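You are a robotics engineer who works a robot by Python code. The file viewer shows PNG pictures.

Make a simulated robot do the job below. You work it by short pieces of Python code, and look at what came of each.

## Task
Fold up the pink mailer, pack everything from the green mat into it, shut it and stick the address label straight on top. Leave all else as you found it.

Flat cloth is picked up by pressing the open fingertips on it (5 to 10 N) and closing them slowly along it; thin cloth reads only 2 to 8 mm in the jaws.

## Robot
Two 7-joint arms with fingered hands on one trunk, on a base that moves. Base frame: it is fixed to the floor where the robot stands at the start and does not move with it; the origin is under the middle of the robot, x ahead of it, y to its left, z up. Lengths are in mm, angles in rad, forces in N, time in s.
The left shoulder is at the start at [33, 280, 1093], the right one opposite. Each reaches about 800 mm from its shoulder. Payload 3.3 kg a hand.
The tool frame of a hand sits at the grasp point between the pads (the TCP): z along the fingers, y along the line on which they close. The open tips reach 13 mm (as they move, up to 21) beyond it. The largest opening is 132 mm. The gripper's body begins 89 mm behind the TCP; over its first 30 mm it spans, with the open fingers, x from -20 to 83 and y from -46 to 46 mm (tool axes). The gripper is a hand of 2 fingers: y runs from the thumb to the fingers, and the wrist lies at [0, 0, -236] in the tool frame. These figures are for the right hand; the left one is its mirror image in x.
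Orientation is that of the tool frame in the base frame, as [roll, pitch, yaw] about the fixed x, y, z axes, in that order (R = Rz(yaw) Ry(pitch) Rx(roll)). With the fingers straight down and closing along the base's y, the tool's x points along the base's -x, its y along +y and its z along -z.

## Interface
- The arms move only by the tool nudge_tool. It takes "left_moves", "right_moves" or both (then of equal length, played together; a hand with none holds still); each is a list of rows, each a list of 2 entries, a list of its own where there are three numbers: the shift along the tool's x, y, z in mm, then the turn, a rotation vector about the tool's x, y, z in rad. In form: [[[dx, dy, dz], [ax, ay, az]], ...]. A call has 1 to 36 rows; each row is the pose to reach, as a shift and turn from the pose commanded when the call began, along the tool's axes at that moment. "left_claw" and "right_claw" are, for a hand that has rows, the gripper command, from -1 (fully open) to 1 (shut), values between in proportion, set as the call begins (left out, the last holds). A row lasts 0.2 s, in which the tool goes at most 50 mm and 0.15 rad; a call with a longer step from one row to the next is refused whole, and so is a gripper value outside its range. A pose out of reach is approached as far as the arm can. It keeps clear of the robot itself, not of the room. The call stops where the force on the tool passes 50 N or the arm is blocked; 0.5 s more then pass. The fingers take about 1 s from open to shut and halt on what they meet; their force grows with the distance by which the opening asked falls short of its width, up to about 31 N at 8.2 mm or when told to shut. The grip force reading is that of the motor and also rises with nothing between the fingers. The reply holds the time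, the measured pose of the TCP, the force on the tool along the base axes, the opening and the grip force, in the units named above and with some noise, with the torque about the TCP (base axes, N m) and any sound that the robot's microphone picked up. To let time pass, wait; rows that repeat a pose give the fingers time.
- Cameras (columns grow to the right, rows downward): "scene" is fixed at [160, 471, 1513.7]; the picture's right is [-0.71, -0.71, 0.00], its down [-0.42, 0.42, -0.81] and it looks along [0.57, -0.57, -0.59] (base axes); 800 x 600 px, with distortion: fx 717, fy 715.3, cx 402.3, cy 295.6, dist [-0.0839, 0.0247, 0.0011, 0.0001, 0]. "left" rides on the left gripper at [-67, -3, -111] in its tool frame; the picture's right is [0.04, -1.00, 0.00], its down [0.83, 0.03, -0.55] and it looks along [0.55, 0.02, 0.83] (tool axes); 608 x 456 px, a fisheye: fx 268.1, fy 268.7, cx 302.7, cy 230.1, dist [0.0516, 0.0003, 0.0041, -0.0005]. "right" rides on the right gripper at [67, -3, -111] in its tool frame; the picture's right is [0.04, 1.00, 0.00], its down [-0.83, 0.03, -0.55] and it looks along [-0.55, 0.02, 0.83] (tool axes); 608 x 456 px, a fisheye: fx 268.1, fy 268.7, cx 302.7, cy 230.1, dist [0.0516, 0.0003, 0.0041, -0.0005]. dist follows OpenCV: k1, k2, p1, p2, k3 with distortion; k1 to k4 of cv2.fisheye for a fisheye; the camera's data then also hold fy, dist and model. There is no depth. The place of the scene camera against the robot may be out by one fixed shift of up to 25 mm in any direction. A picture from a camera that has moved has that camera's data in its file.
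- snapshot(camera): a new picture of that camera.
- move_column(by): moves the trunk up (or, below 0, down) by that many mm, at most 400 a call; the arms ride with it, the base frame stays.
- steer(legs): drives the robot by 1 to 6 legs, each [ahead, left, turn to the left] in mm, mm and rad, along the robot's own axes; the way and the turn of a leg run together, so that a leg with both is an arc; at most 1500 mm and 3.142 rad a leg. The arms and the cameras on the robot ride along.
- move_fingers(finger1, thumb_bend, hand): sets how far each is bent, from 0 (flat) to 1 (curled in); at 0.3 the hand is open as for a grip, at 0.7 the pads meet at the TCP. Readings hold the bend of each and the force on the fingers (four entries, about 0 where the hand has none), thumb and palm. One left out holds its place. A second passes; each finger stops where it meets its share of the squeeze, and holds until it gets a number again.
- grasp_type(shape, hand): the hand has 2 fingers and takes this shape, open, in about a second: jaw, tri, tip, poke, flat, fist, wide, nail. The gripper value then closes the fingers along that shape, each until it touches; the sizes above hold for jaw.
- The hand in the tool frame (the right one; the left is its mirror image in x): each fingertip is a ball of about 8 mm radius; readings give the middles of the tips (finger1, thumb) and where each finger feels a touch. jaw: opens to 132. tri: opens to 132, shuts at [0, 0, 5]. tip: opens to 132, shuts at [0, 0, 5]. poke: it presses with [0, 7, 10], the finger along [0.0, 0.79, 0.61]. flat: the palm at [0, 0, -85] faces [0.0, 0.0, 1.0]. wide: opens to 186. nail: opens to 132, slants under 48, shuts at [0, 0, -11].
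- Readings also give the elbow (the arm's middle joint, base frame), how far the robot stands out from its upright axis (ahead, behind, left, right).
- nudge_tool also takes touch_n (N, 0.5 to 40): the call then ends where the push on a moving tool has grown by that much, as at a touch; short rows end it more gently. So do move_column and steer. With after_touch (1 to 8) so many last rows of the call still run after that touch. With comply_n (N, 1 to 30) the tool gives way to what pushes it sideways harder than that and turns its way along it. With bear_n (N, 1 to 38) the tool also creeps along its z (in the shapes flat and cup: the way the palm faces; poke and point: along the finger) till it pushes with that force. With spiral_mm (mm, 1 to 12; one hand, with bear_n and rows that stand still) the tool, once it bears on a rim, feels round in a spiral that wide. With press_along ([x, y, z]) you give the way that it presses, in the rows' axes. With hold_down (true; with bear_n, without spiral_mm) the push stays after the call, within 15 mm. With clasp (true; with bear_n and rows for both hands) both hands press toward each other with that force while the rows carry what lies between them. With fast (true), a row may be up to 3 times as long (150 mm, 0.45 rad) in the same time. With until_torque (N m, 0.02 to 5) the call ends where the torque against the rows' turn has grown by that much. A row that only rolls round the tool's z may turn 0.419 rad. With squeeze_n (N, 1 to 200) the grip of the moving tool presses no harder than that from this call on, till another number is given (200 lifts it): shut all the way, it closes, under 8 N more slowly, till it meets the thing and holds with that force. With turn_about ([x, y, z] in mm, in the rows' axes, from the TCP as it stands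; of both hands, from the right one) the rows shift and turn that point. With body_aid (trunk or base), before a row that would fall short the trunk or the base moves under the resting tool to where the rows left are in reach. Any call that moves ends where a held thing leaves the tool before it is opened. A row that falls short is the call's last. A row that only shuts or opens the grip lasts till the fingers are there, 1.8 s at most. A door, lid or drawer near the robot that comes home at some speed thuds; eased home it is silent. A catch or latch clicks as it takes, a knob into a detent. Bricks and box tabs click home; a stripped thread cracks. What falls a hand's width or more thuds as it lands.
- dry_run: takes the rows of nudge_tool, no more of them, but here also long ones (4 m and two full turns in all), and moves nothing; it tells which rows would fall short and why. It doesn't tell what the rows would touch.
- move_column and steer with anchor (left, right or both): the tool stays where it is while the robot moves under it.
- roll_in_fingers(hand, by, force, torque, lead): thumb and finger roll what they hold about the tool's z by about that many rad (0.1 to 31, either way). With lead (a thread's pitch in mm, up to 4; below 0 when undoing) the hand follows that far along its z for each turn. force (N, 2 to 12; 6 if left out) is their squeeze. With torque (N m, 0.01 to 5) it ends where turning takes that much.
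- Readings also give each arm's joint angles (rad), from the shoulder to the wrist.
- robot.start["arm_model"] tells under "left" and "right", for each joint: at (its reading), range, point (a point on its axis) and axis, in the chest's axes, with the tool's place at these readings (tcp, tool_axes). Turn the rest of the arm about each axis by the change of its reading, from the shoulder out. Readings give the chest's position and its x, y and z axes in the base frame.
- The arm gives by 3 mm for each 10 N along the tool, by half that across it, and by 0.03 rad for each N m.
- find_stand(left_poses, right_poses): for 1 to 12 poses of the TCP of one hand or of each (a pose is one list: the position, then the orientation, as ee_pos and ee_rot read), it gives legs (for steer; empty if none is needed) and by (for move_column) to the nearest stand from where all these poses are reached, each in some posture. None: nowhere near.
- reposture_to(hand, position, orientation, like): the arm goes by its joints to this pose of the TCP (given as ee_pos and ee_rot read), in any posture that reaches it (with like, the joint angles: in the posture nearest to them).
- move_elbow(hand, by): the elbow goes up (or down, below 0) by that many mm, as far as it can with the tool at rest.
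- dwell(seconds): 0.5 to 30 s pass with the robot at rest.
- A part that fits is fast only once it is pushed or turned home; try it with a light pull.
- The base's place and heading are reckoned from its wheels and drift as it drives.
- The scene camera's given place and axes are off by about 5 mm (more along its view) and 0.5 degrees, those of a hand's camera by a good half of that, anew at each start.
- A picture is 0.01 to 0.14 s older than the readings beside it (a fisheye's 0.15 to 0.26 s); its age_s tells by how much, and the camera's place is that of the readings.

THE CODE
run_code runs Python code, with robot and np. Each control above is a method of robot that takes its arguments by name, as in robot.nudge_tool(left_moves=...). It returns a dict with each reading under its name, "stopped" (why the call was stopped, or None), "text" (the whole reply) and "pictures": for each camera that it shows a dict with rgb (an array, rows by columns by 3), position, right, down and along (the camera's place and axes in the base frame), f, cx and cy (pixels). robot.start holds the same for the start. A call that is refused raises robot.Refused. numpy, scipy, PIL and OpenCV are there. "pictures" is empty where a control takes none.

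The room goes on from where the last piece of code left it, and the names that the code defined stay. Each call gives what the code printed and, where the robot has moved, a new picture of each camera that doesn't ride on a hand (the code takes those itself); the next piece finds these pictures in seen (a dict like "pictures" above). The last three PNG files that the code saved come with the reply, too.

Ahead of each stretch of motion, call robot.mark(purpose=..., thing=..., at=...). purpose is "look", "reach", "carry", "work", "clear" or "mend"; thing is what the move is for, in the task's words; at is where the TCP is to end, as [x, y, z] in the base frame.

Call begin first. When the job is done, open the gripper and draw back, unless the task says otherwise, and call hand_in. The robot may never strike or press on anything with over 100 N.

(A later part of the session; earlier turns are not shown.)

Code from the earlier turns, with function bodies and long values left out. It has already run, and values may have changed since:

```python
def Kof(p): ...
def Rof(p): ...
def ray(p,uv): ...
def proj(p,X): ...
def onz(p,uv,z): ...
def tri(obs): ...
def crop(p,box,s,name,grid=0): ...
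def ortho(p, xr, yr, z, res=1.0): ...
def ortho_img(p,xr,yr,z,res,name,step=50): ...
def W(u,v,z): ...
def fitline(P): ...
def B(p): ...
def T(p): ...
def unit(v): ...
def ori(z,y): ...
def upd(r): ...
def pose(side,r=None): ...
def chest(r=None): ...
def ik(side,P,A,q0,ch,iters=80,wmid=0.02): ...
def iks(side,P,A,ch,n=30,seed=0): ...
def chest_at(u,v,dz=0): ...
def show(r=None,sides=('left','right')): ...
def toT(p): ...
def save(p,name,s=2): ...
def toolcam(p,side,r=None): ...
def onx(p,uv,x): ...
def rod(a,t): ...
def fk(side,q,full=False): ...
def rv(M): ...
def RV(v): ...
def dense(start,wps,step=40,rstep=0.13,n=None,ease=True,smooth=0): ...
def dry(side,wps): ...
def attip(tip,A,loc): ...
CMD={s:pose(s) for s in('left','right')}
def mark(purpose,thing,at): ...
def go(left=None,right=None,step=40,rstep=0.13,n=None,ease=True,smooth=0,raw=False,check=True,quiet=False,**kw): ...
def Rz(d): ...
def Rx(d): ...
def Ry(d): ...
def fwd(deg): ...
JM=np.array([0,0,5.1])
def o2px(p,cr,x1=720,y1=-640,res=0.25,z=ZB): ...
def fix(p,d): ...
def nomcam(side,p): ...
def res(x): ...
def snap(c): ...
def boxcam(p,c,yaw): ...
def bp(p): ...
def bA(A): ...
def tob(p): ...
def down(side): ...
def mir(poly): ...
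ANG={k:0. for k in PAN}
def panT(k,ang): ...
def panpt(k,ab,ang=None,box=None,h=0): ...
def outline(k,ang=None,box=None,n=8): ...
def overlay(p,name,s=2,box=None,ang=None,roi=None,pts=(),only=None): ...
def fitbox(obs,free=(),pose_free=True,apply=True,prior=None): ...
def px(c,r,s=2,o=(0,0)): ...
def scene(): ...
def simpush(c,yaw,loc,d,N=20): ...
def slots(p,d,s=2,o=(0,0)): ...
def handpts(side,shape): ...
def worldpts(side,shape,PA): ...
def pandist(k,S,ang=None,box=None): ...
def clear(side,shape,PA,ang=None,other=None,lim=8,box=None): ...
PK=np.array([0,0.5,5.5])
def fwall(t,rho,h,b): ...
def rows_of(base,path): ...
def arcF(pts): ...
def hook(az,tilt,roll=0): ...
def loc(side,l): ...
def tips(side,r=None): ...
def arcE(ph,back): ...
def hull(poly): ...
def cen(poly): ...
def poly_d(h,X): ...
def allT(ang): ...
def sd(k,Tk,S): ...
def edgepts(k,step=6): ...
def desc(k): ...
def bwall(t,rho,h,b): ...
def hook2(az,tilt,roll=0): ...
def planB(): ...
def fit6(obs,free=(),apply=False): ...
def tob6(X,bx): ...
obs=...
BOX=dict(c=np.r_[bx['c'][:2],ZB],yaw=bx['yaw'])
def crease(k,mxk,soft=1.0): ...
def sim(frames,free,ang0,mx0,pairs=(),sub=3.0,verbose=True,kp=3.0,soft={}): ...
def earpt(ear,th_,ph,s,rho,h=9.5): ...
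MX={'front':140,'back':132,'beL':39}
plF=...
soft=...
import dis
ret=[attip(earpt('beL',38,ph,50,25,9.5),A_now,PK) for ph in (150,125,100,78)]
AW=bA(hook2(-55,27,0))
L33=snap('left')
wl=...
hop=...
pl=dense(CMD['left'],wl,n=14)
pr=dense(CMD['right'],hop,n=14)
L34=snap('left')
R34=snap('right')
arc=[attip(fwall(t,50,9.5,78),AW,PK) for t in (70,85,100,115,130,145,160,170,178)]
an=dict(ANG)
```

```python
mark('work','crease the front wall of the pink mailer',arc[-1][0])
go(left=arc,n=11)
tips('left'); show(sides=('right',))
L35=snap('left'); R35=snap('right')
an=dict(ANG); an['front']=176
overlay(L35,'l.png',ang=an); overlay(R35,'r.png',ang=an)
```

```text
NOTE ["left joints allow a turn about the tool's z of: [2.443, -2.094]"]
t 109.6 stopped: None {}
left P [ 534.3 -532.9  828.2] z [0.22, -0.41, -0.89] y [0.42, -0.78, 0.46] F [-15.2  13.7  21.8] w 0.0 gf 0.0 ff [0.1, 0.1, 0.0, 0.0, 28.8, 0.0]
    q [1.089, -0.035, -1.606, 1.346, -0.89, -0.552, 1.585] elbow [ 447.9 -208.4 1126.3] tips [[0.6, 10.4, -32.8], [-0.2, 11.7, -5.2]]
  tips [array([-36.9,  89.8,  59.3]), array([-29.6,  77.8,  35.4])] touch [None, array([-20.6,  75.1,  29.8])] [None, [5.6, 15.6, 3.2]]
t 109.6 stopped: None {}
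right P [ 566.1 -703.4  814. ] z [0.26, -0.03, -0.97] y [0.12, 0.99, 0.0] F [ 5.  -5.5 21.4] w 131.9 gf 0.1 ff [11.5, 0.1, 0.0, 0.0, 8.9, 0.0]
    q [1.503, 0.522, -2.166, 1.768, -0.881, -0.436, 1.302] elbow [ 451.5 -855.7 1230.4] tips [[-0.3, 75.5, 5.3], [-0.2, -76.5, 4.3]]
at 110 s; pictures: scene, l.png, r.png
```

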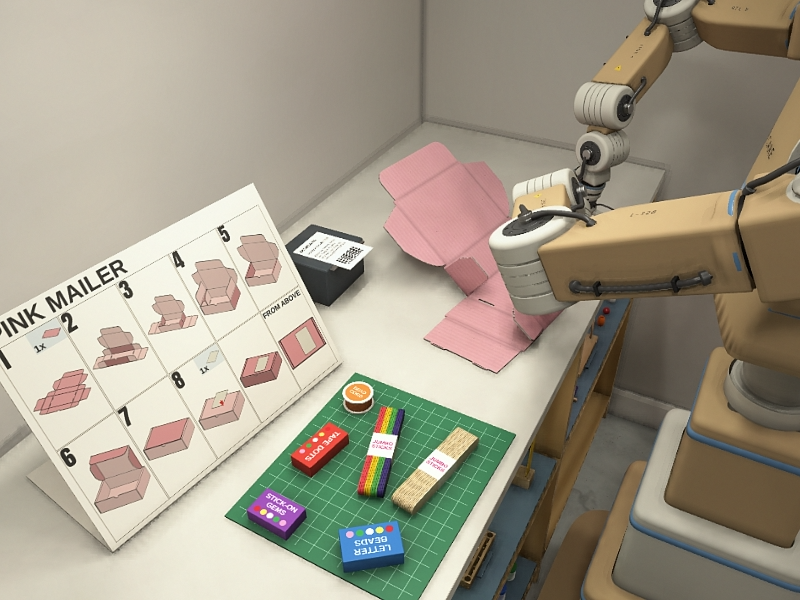

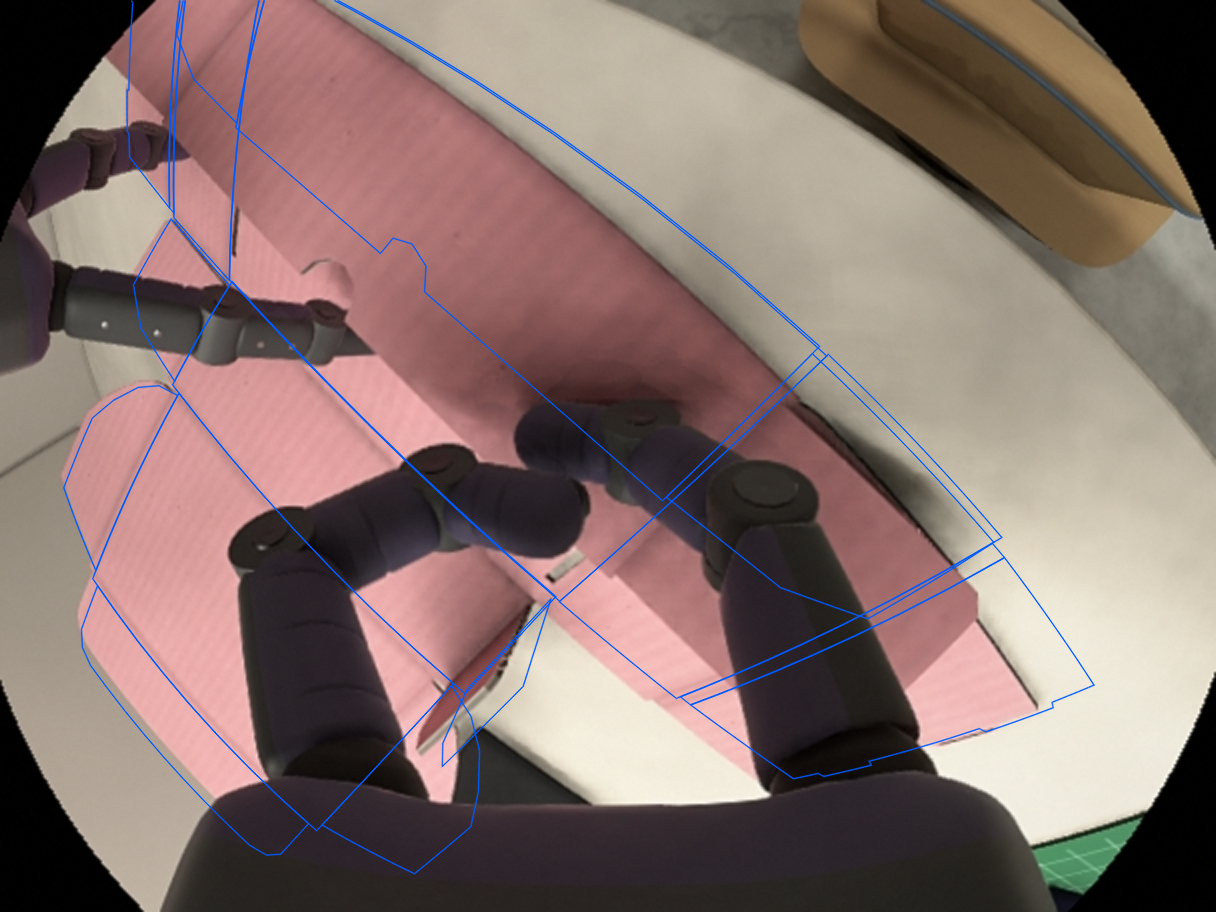

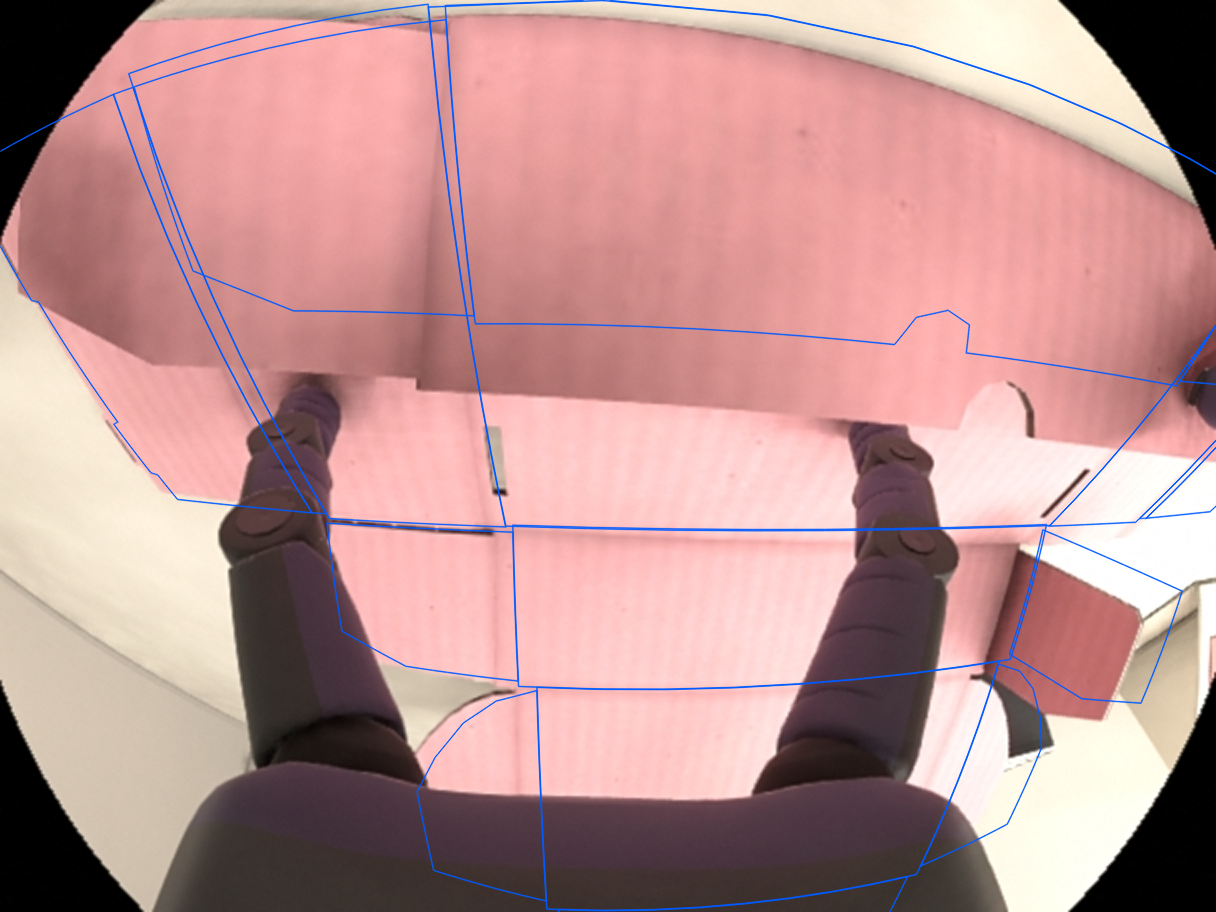

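```python
print([(type(o[0]),)+tuple(o[1:]) for o in obs][:4])
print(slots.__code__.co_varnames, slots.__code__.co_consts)
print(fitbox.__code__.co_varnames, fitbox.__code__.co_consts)
```

```text
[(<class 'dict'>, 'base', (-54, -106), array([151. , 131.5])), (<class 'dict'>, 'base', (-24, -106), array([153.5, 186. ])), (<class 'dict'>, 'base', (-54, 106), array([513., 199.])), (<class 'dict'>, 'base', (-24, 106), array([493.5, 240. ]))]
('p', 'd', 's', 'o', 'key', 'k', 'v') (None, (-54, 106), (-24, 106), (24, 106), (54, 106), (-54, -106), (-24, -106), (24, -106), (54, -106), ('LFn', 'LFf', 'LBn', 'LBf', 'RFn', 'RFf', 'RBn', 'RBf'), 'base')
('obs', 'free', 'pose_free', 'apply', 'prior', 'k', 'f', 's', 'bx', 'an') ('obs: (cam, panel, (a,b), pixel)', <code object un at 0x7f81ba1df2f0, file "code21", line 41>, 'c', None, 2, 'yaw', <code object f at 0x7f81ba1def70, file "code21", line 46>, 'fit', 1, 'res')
at 110 s; pictures: none, as the robot has not moved
```

```python
ANG['front']=143
obs=slots(R35,{'RBf':(500,493),'LBn':(1087,470),'LBf':(1043,517)})+[(R35,'front',(-138,-109),px(417,390)),(R35,'front',(-138,-11),px(958,428)),(R35,'front',(-138,11),px(1033,437)),(R35,'back',(73.5,109),px(1022,547)),(R35,'back',(73.5,-109),px(493,533)),
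 (L35,'front',(-138,-11),px(302,273)),(L35,'front',(-138,109),px(614,577)),(L35,'base',(54,106),px(549,579))]
fitbox(obs,free=('front',))
print(BOX,ANG['front'])
overlay(L35,'l.png'); overlay(R35,'r.png')
tips('left'); tips('right')
```

```text
fit [ 565.7 -623.4  802.8] -9.15 {'front': np.float64(144.6)} res [ 0.7  0.4  0.5 -1.  -0.2 -0.7  4.4 -0.2 -0.3  0.5  0.2  0.3 -0.8 -2.9  1.9 -3.  -3.  -2.  -4.7 -1.8 -1.1 -0.7]
{'c': array([ 565.7, -623.4,  802.8]), 'yaw': np.float64(-9.14537133055743)} 144.58155655772543
  tips [array([-48.7,  89.5,  59.3]), array([-40.8,  77.9,  35.4])] touch [None, array([-31.7,  75.6,  29.8])] [None, [5.6, 15.6, 3.2]]
  tips [array([12.1, -3.3,  6.3]), array([  17. , -155.2,    6.9])] touch [array([8.1, 2.7, 0.2]), array([  15. , -162.4,    0.2])] [[5.0, 81.6, 10.3], [3.7, -83.6, 10.2]]
at 110 s; pictures: l.png, r.png
```

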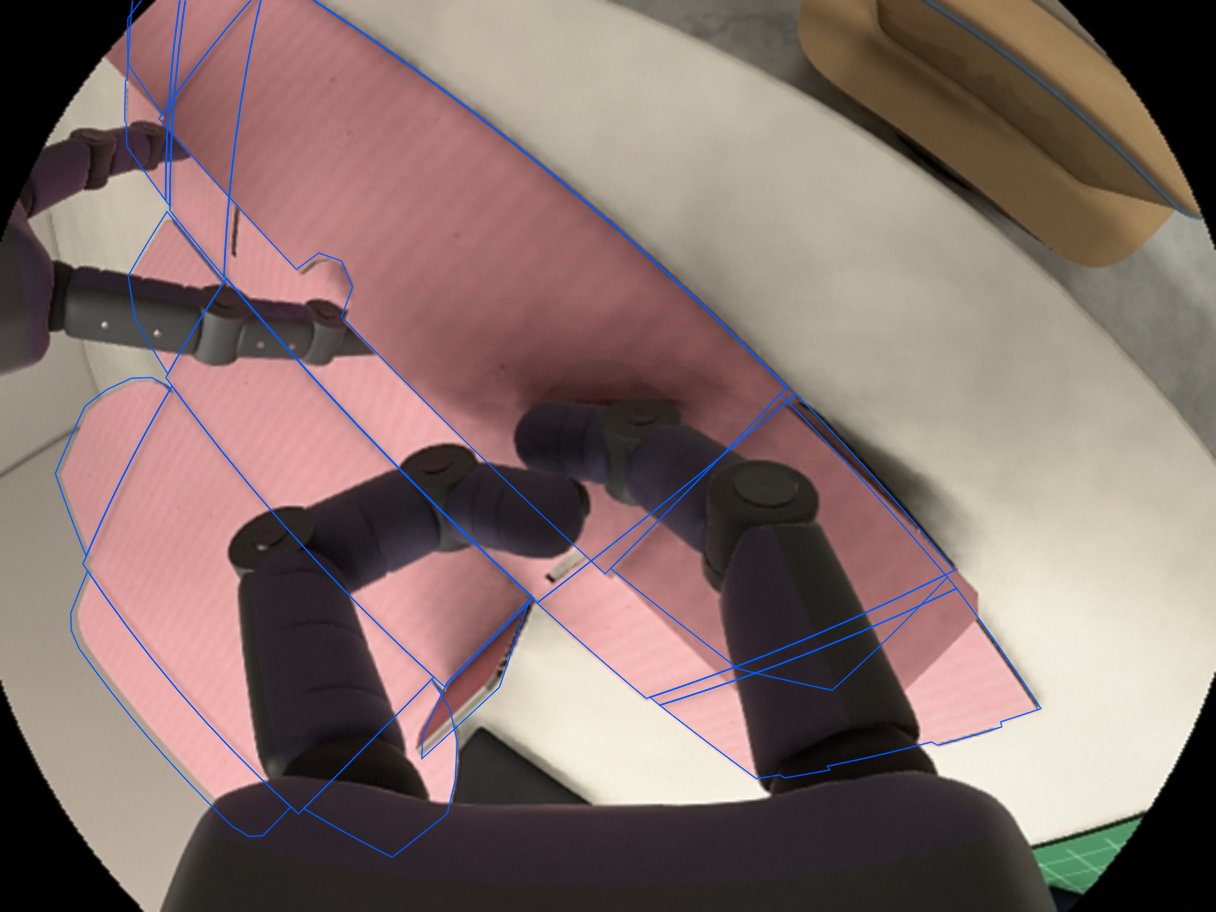

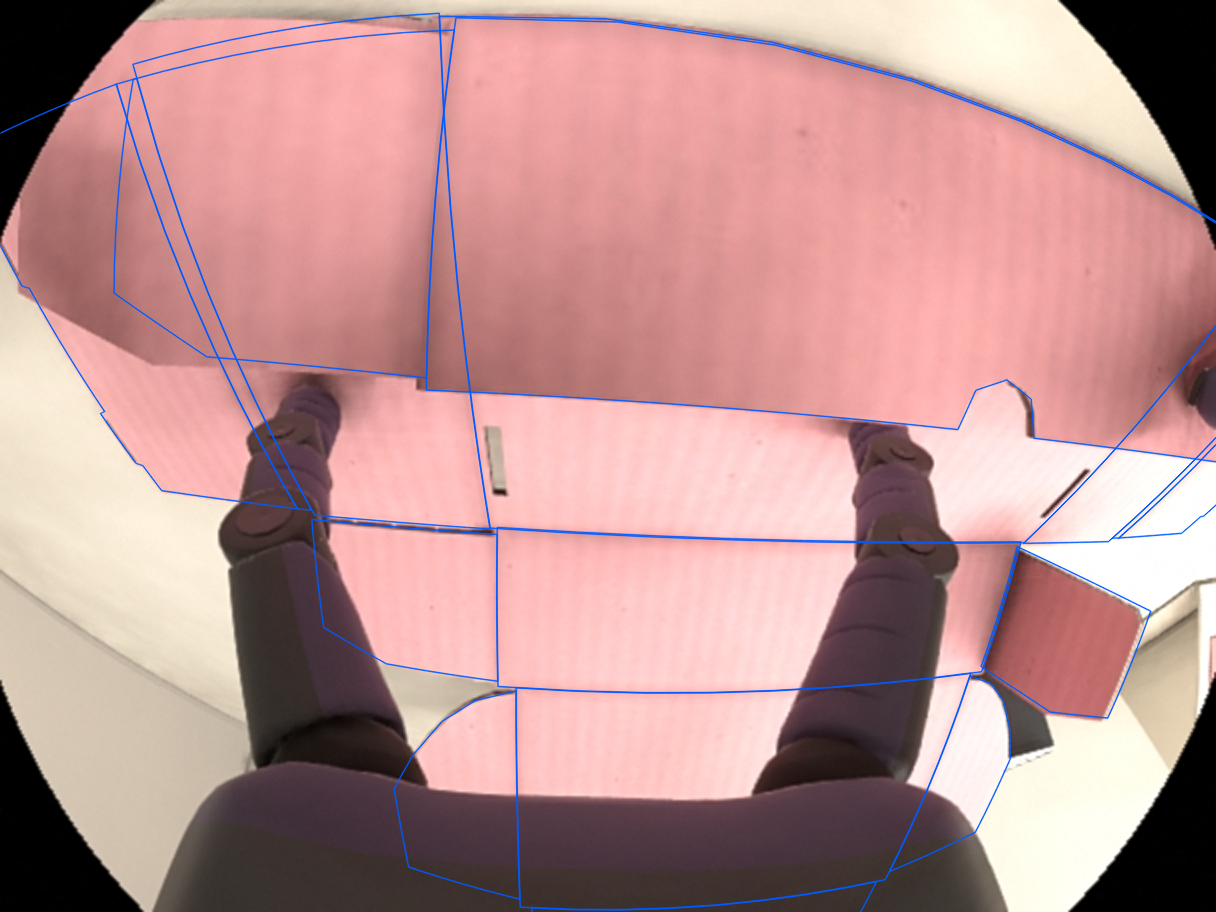

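```python
obs2=[(R35,'feR',(-120,-178),px(19,292)),(R35,'feR',(-133,-153),px(152,364))]
fitbox(obs2,free=('feR',),pose_free=False,apply=False)
obs3=[(L35,'feL',(-76,178),px(977,592))]
fitbox(obs3,free=('feL',),pose_free=False,apply=False)
crop(L35,(380,180,540,390),6,'c.png')
```

```text
fit [ 565.7 -623.4  802.8] -9.15 {'feR': np.float64(-22.6)} res [-0.7 -1.8  2.  -0.2]
fit [ 565.7 -623.4  802.8] -9.15 {'feL': np.float64(-14.3)} res [-0.3  0.7]
at 110 s; pictures: c.png
```

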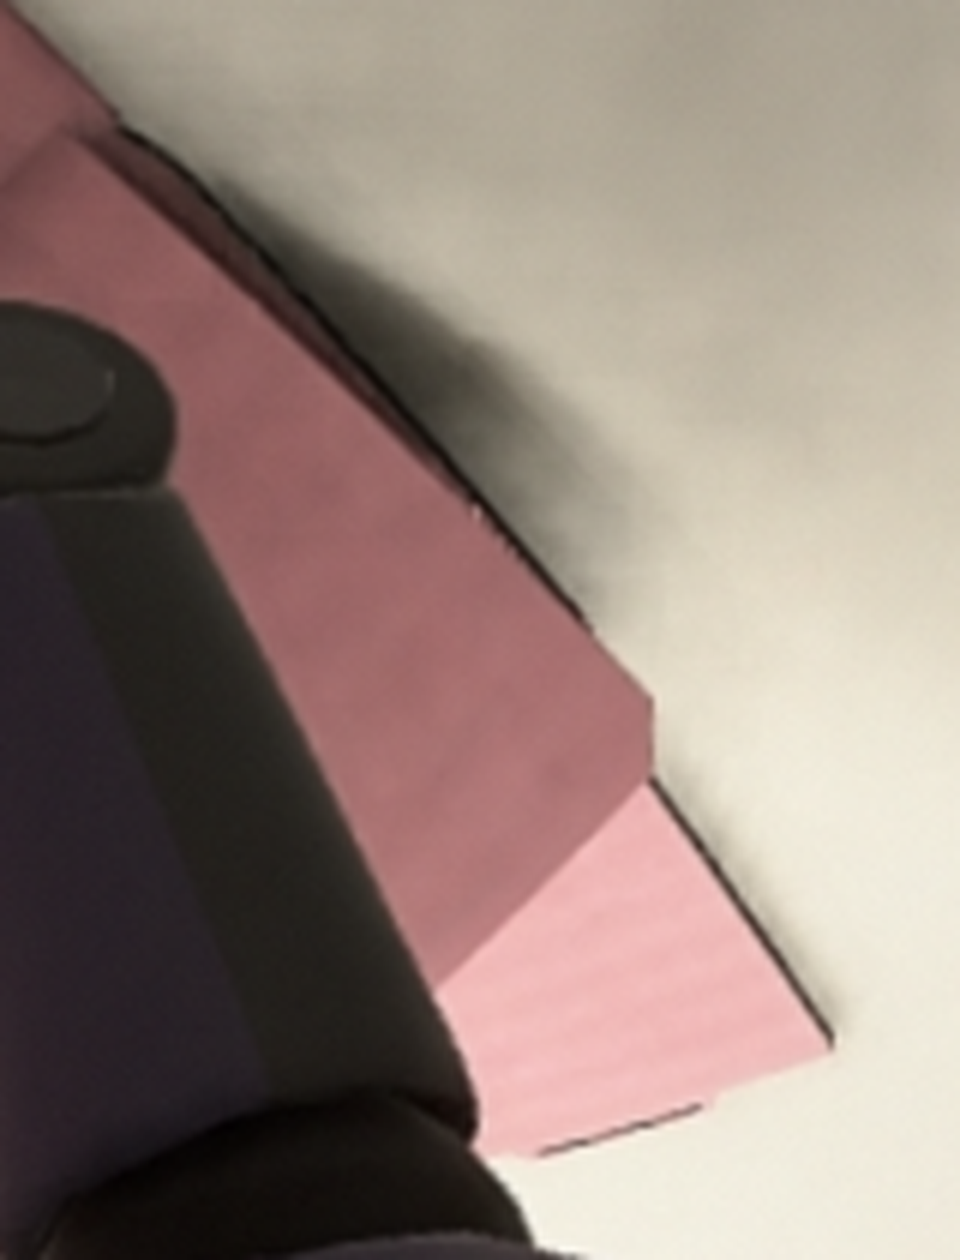

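```python
AW=bA(hook2(-55,27,0))
back_=[attip(fwall(t,48,9.5,80),AW,PK) for t in (148,135,118,100,85,72)]+[attip(fwall(66,48,14,84),AW,PK)]
mark('clear','front wall of the pink mailer',back_[-1][0])
go(left=back_,n=9)
show(sides=('right',))
L36=snap('left'); R36=snap('right')
ANG['front']=70
overlay(L36,'l.png'); overlay(R36,'r.png')
```

```text
NOTE ["left joints allow a turn about the tool's z of: [3.142, -1.745]"]
t 112.0 stopped: None {}
left P [ 476.  -521.8  843.4] z [0.19, -0.39, -0.9] y [0.39, -0.81, 0.44] F [ 0.4 -0.3  0.6] w 0.0 gf 0.1 ff [0.1, 0.0, 0.0, 0.0, 0.0, 0.0]
    q [1.077, 0.002, -1.604, 1.63, -1.061, -0.684, 1.808] elbow [ 449.3 -195.6 1125.7] tips [[0.6, 10.4, -32.8], [-0.3, -0.8, 4.9]]
t 112.0 stopped: None {}
right P [ 566.2 -703.1  814.4] z [0.25, -0.03, -0.97] y [0.12, 0.99, -0.0] F [ 1.4 -2.7 25.2] w 131.9 gf 0.0 ff [11.9, 0.1, 0.0, 0.0, 12.7, 0.0]
    q [1.506, 0.515, -2.166, 1.778, -0.899, -0.44, 1.321] elbow [ 454.8 -851.7 1229.8] tips [[-0.3, 75.5, 5.3], [-0.5, -75.5, 4.6]]
at 112 s; pictures: scene, l.png, r.png
```

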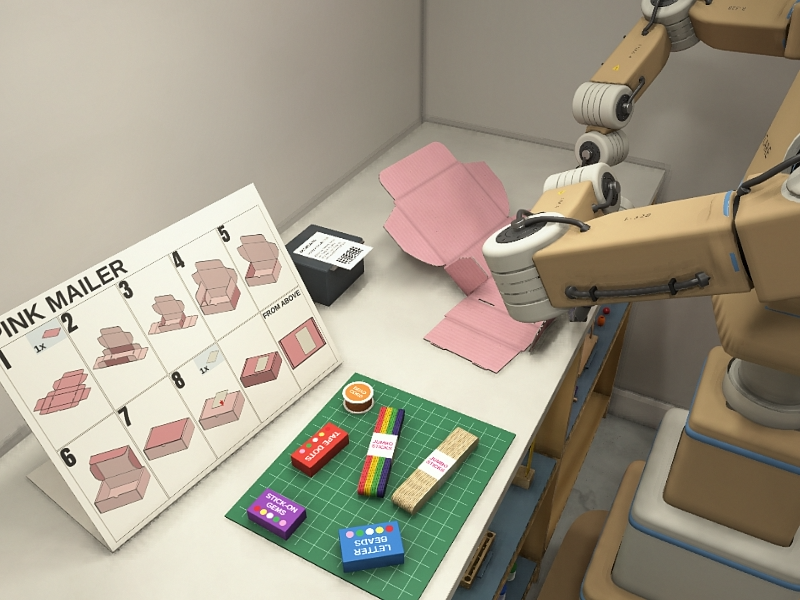

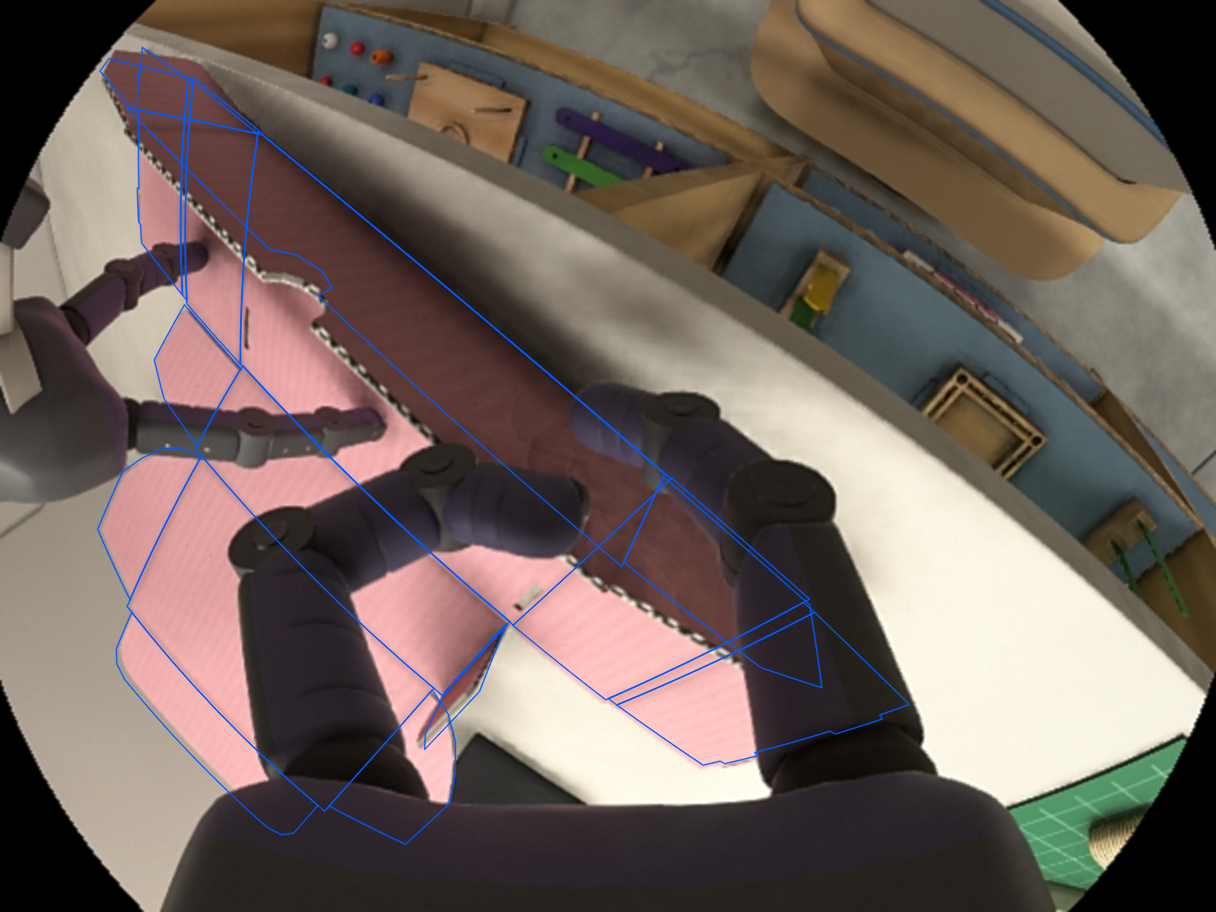

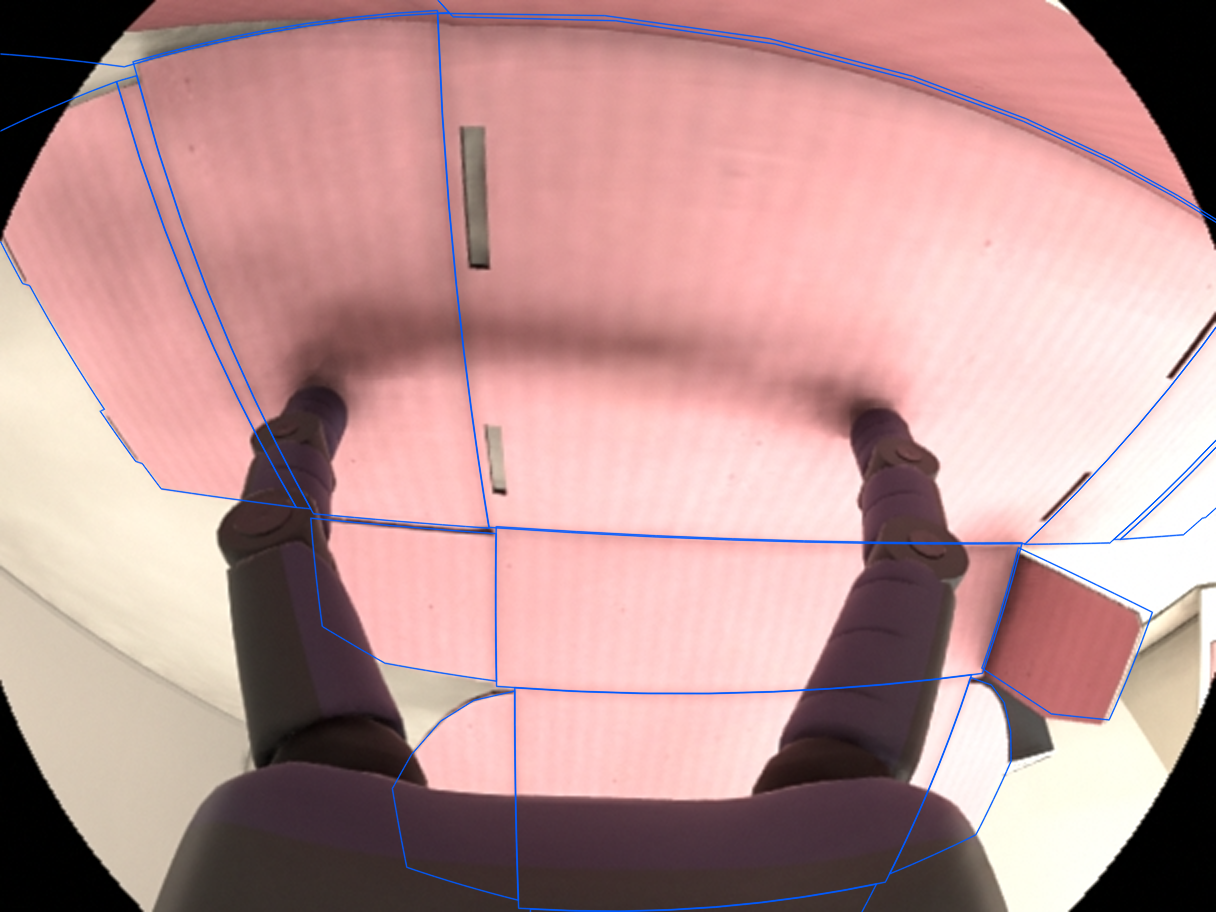

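```python
obs=slots(R36,{'RFn':(472,127),'RFf':(479,268),'RBn':(493,426),'RBf':(500,493),'LBn':(1088,473),'LBf':(1044,519),'LFf':(1171,376)})+[
 (L36,'front',(-138,-11),px(258,275)),(L36,'front',(-138,11),px(315,330)),(L36,'front',(-138,109),px(600,585)),(L36,'front',(-138,-109),px(130,135)),(L36,'base',(54,106),px(515,608))]
fitbox(obs,free=('front',))
print(BOX,ANG['front'])
fitbox([(L36,'feR',(-76,-178),px(200,62)),(L36,'feR',(-120,-178),px(110,50))],free=('feR',),pose_free=False,apply=False)
overlay(L36,'l.png')
```

```text
fit [ 567.1 -623.4  802.8] -9.23 {'front': np.float64(76.7)} res [ 1.  -0.2  1.  -0.2  0.5  0.6  0.6  1.1 -0.3 -0.9 -1.1 -0.2 -1.2  0.3  1.3  1.3 -3.4 -2.6 -0.   1.7 -4.3 -1.7  1.  -0.6]
{'c': array([ 567.1, -623.4,  802.8]), 'yaw': np.float64(-9.231671835520585)} 76.66370634711697
fit [ 567.1 -623.4  802.8] -9.23 {'feR': np.float64(-8.7)} res [-2.  -0.6  0.7  0.1]
at 112 s; pictures: l.png
```

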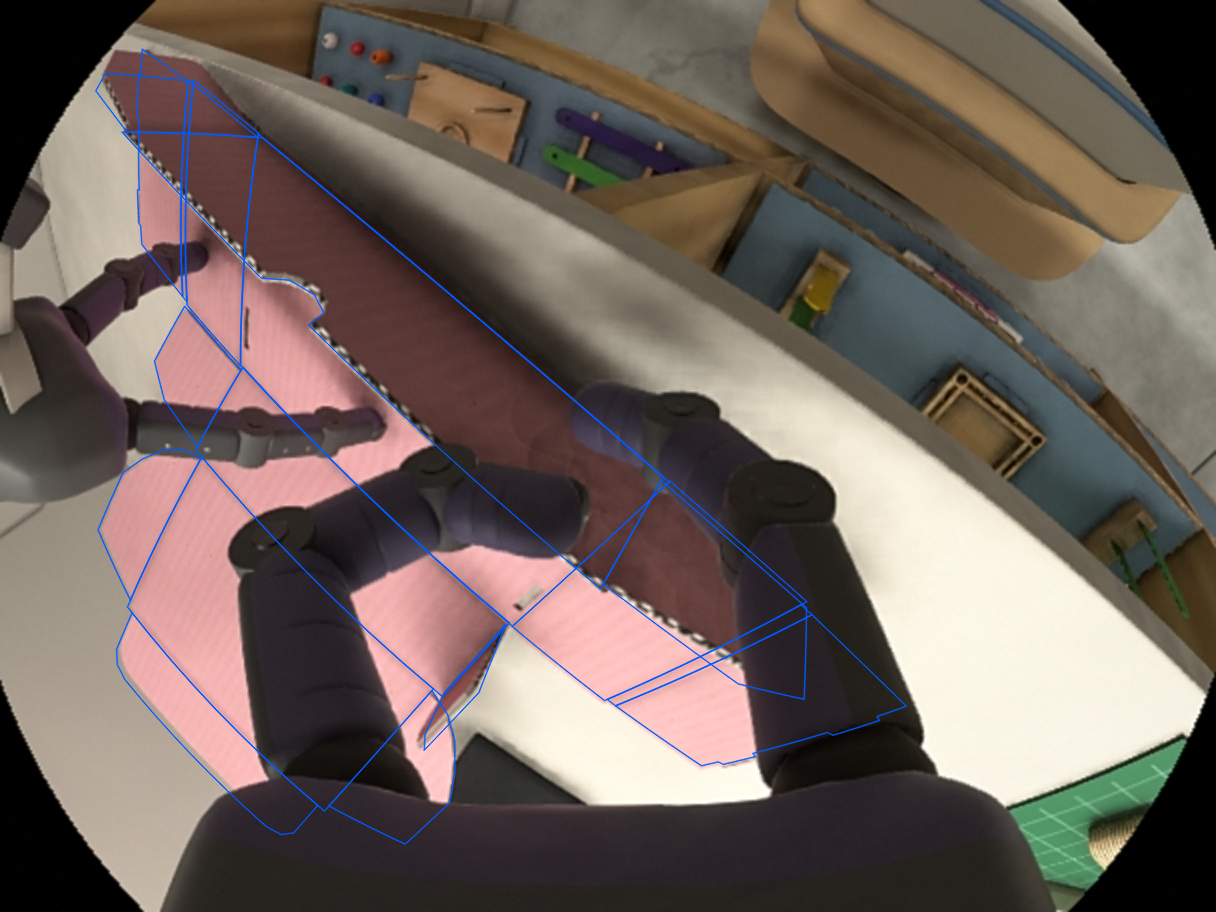

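```python
ANG['feR']=-9; ANG['feL']=-4; MX['front']=156
c_=[c for c in sim.__code__.co_consts if hasattr(c,'co_name')]
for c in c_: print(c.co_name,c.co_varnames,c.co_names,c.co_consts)
dis.dis(c_[0])
print(soft)
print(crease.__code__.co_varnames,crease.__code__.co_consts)
print([tob(w[0]) for w in plF])
```

```text
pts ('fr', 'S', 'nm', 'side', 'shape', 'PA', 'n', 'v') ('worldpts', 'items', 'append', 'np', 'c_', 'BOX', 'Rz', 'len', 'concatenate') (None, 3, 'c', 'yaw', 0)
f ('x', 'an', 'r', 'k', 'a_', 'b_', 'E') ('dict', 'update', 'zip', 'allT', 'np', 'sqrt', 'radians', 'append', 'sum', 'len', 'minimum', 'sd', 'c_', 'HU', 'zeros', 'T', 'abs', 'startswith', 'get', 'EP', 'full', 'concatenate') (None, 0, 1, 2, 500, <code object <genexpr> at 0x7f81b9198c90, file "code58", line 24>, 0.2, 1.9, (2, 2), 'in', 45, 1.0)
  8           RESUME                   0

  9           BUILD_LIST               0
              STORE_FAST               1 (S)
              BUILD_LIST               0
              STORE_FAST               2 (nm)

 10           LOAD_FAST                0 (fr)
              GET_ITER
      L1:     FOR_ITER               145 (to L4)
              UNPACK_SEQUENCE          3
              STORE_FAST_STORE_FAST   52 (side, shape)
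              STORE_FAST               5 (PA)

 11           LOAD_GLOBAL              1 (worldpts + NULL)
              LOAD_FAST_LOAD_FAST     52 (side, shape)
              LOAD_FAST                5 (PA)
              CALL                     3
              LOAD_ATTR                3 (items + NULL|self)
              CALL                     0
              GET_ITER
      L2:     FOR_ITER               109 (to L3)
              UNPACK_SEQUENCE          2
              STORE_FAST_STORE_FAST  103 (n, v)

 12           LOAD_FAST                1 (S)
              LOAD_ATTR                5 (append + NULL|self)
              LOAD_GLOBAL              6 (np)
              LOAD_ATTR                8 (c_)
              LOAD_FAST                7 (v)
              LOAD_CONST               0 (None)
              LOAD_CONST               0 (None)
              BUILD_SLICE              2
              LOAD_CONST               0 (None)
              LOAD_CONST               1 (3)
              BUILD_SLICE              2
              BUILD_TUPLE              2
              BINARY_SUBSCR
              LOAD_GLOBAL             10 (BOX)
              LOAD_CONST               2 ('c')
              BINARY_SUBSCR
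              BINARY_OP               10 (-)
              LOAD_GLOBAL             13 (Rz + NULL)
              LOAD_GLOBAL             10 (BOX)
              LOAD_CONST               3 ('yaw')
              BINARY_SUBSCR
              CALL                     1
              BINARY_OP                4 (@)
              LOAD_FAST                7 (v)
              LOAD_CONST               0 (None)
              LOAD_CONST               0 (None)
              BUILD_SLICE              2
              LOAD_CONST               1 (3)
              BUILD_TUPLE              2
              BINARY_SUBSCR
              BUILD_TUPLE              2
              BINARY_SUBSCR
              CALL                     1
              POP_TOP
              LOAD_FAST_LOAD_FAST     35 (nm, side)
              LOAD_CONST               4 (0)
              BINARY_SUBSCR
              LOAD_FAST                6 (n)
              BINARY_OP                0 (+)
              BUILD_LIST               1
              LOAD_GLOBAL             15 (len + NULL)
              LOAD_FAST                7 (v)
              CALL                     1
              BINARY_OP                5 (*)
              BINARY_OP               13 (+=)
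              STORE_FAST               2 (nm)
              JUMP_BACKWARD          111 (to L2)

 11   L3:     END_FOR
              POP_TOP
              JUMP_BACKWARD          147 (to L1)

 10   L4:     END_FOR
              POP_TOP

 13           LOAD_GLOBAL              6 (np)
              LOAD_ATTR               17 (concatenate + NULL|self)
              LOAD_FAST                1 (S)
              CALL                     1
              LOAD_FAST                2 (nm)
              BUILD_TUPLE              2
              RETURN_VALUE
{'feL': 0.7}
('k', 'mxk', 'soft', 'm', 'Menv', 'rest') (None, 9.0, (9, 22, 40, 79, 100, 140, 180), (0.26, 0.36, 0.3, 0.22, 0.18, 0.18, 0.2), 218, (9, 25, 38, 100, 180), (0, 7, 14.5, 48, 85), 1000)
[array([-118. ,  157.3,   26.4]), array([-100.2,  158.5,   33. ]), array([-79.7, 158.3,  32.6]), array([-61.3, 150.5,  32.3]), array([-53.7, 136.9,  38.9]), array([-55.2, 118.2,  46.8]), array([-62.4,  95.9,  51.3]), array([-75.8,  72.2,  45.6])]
at 112 s; pictures: none, as the robot has not moved
```

```python
def earplanF(ear,side,spec):
    return [attip(earpt(ear,th,ph,s,rho,h),bA(hook2(az,tl,rl)),PK) for th,ph,s,rho,h,az,tl,rl in spec]
spec=[(72,-4,30,34,20,-62,32,0),(76,-2,50,26,16,-70,40,0),(80,15,54,24,9.5,-72,44,0),(80,45,54,23,9.5,-75,45,0),(78,75,54,22,9.5,-80,45,0),(74,105,54,22,9.5,-86,45,0),(70,135,54,22,9.5,-94,45,0),(66,160,54,22,9.5,-100,45,0),(62,174,54,22,9.5,-102,45,0)]
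plF=earplanF('feL','left',spec)
print([tob(w[0]+w[1]@PK) for w in plF]); print(tob(loc('left',PK)))
fr=[[('left','poke',w)] for w in [CMD['left']]+plF]
an,mx,log=sim(fr,['front','feL'],dict(ANG),dict(MX),pairs=[('feL','base'),('feL','outL')])
print(dry('left',plF))
```

```text
[array([-104.2,  137.6,   25. ]), array([-96.2, 158.4,  20.3]), array([-72.2, 163.4,  23.8]), array([-45.9, 153.3,  27.4]), array([-29.3, 131.4,  31.1]), array([-27.3, 103.4,  35.3]), array([-39.4,  77. ,  35. ]), array([-58.1,  61.2,  30.1]), array([-71.2,  56.2,  25.3])]
[-776.4  589.7 -766.9]
{'front': 74, 'feL': 0} {} low 29.9
{'front': 74, 'feL': 0} {} low 17.7
{'front': 74, 'feL': 0} {'lf1-feL': 0.1} low 12.1
{'front': 89, 'feL': 10} {'lth-feL': 1.4} low 14.0
{'front': 89, 'feL': 41} {'lth-feL': 1.6} low 17.2
{'front': 77, 'feL': 74} {'lth-feL': 1.2} low 20.9
{'front': 72, 'feL': 104} {'lth-feL': 0.9} low 25.1
{'front': 71, 'feL': 135} {'lth-feL': 0.9} low 24.8
{'front': 70, 'feL': 161} {'lth-feL': 1.0} low 19.9
{'front': 70, 'feL': 177} {'lth-feL': 1.0} low 15.1
every row is in reach
left fingertips at the last pose, as now bent (base frame): [[650.0, -362.0, 862.0], [648.0, -381.0, 827.0]]
at 112 s; pictures: scene
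```

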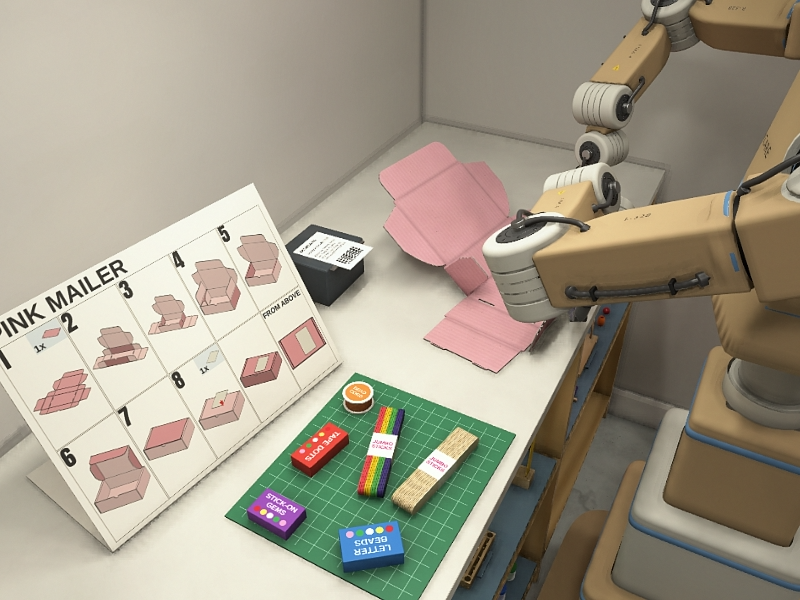

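```python
mark('work','fold the front-left ear of the pink mailer in',plF[-1][0])
go(left=plF,n=15,smooth=1)
tips('left')
L37=snap('left'); R37=snap('right')
an=dict(ANG); an['front']=66; an['feL']=174
overlay(L37,'l.png',ang=an,only=['base','front','feL','outL']); overlay(R37,'r.png',ang=an)
```

```text
NOTE ["left joints allow a turn about the tool's z of: [4.363, -3.142]"]
t 115.5 stopped: None {}
left P [ 512.3 -552.7  830.3] z [-0.26, -0.65, -0.71] y [-0.25, -0.67, 0.7] F [1.9 0.9 1.1] w 0.0 gf 0.0 ff [0.0, 0.1, 0.0, 0.0, 2.1, 0.0]
    q [1.168, -0.063, -1.792, 0.934, -0.702, 0.408, 0.693] elbow [ 455.6 -214.3 1145.9] tips [[0.6, 10.4, -32.8], [-0.5, 0.9, 3.3]]
  tips [array([-61.4,  76. ,  58.2]), array([-66.6,  58.2,  25.8])] touch [None, array([-73.2,  49.8,  20.1])] [None, [-5.2, 3.7, 14.1]]
at 116 s; pictures: scene, l.png, r.png
```

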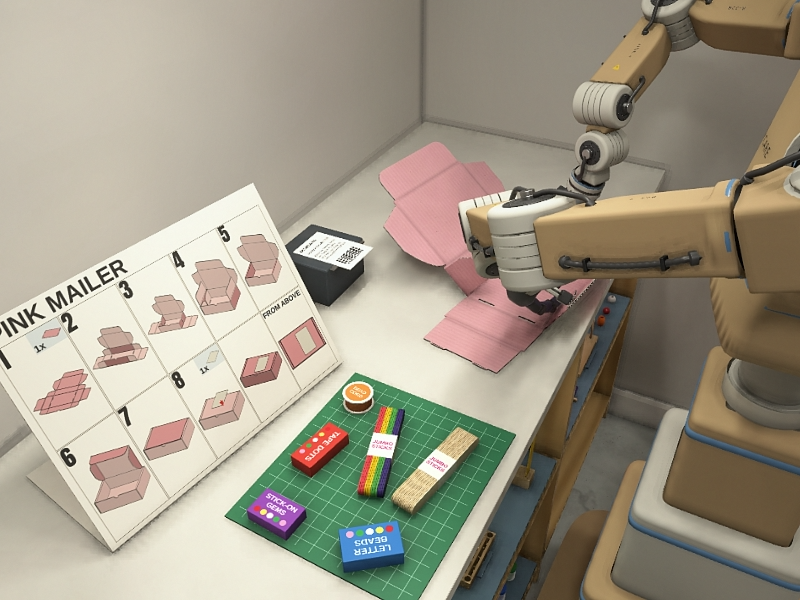

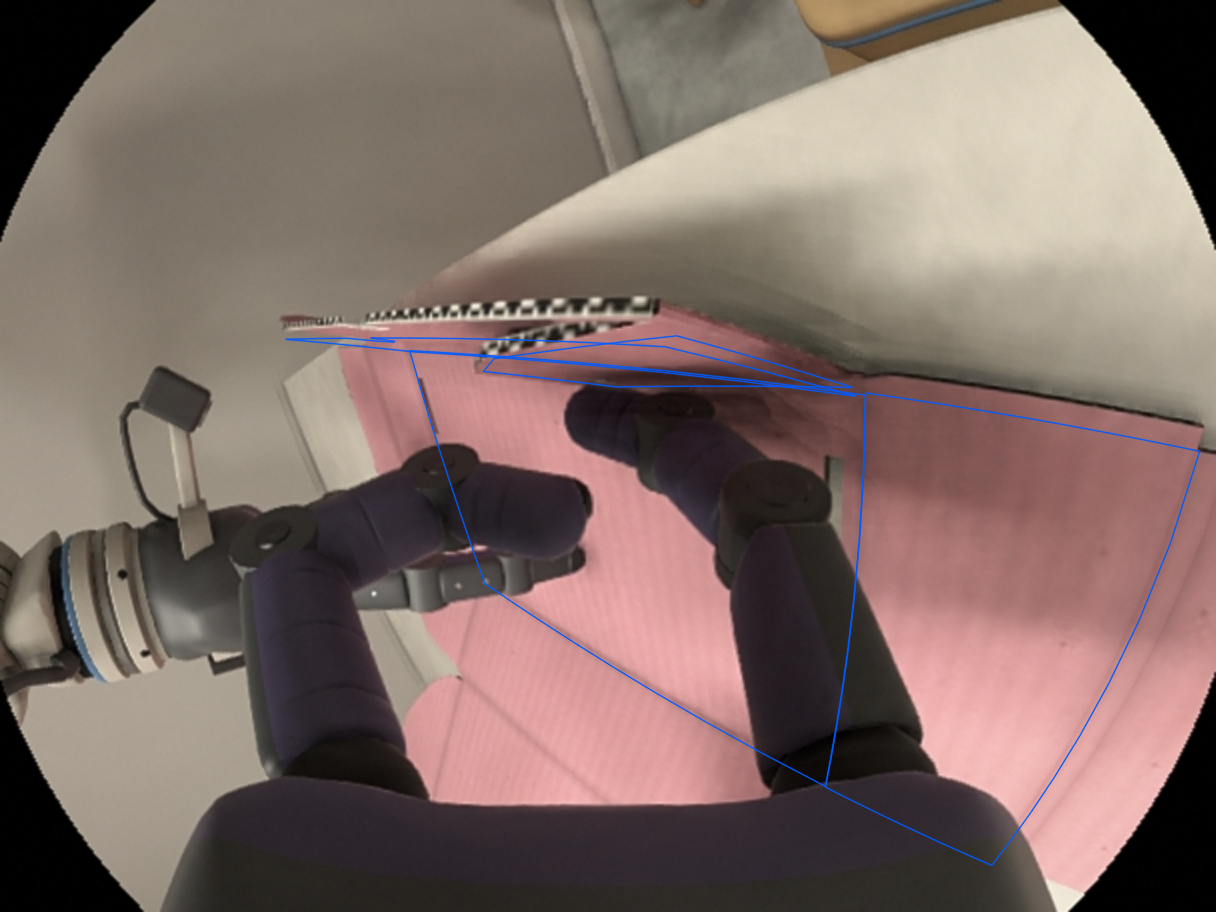

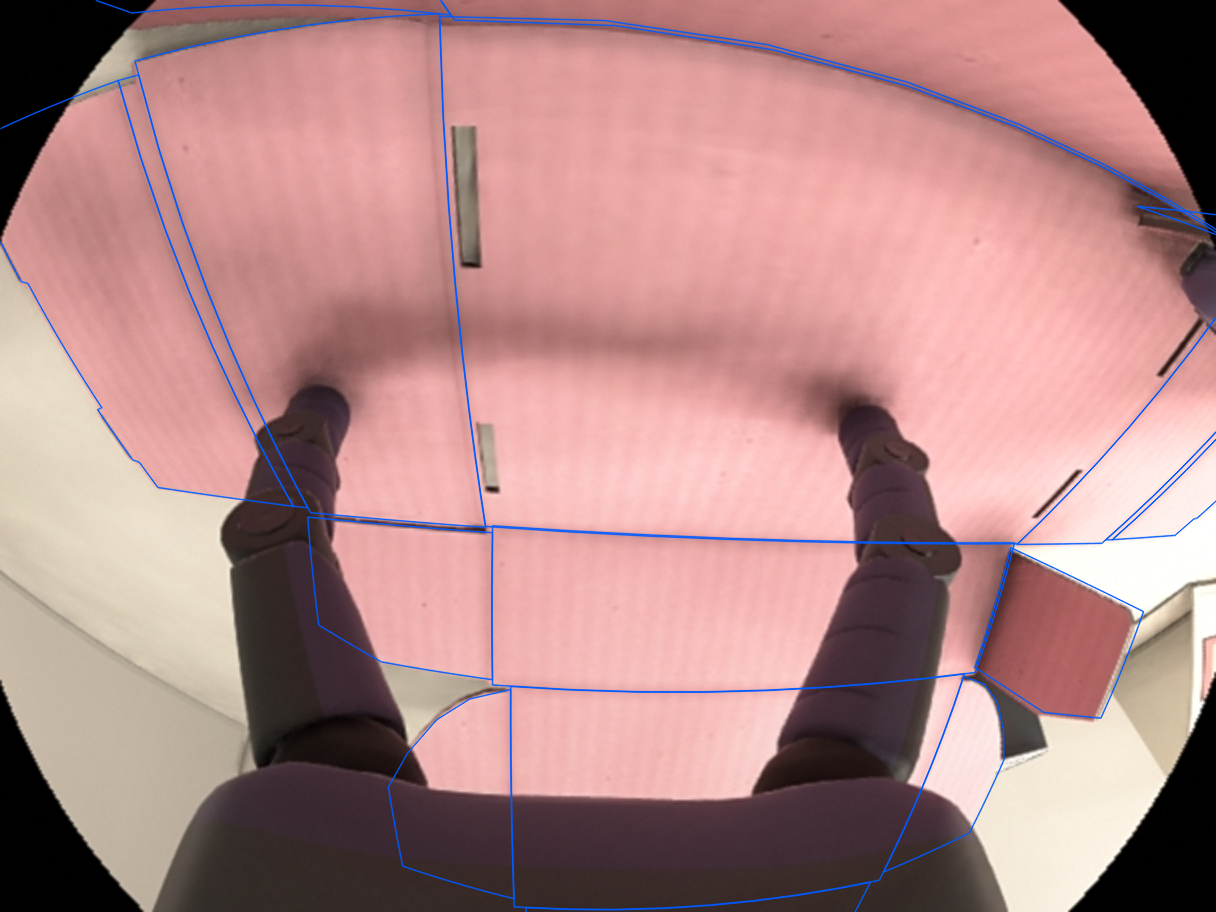

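```python
L37=snap('left'); show(); tips('left')
an['front']=63; an['feL']=170
overlay(L37,'l.png',ang=an,only=['base','front','feL','outL'])
```

```text
t 115.5 stopped: None {}
left P [ 512.3 -552.7  830.3] z [-0.26, -0.65, -0.71] y [-0.25, -0.67, 0.7] F [1.9 0.9 1.1] w 0.0 gf 0.0 ff [0.0, 0.1, 0.0, 0.0, 2.1, 0.0]
    q [1.168, -0.063, -1.792, 0.934, -0.702, 0.408, 0.693] elbow [ 455.6 -214.3 1145.9] tips [[0.6, 10.4, -32.8], [-0.5, 0.9, 3.3]]
right P [ 568.5 -699.6  815.4] z [0.26, -0.03, -0.97] y [0.12, 0.99, 0.0] F [ 0.1  0.4 25.5] w 131.8 gf 0.0 ff [13.4, 0.0, 0.0, 0.0, 12.5, 0.0]
    q [1.508, 0.52, -2.164, 1.785, -0.892, -0.44, 1.312] elbow [ 452.8 -852.2 1234. ] tips [[-0.6, 73.1, 5.5], [-0.5, -75.5, 4.6]]
  tips [array([-61.4,  76. ,  58.2]), array([-66.6,  58.2,  25.8])] touch [None, array([-73.2,  49.8,  20.1])] [None, [-5.2, 3.7, 14.1]]
at 116 s; pictures: l.png
```

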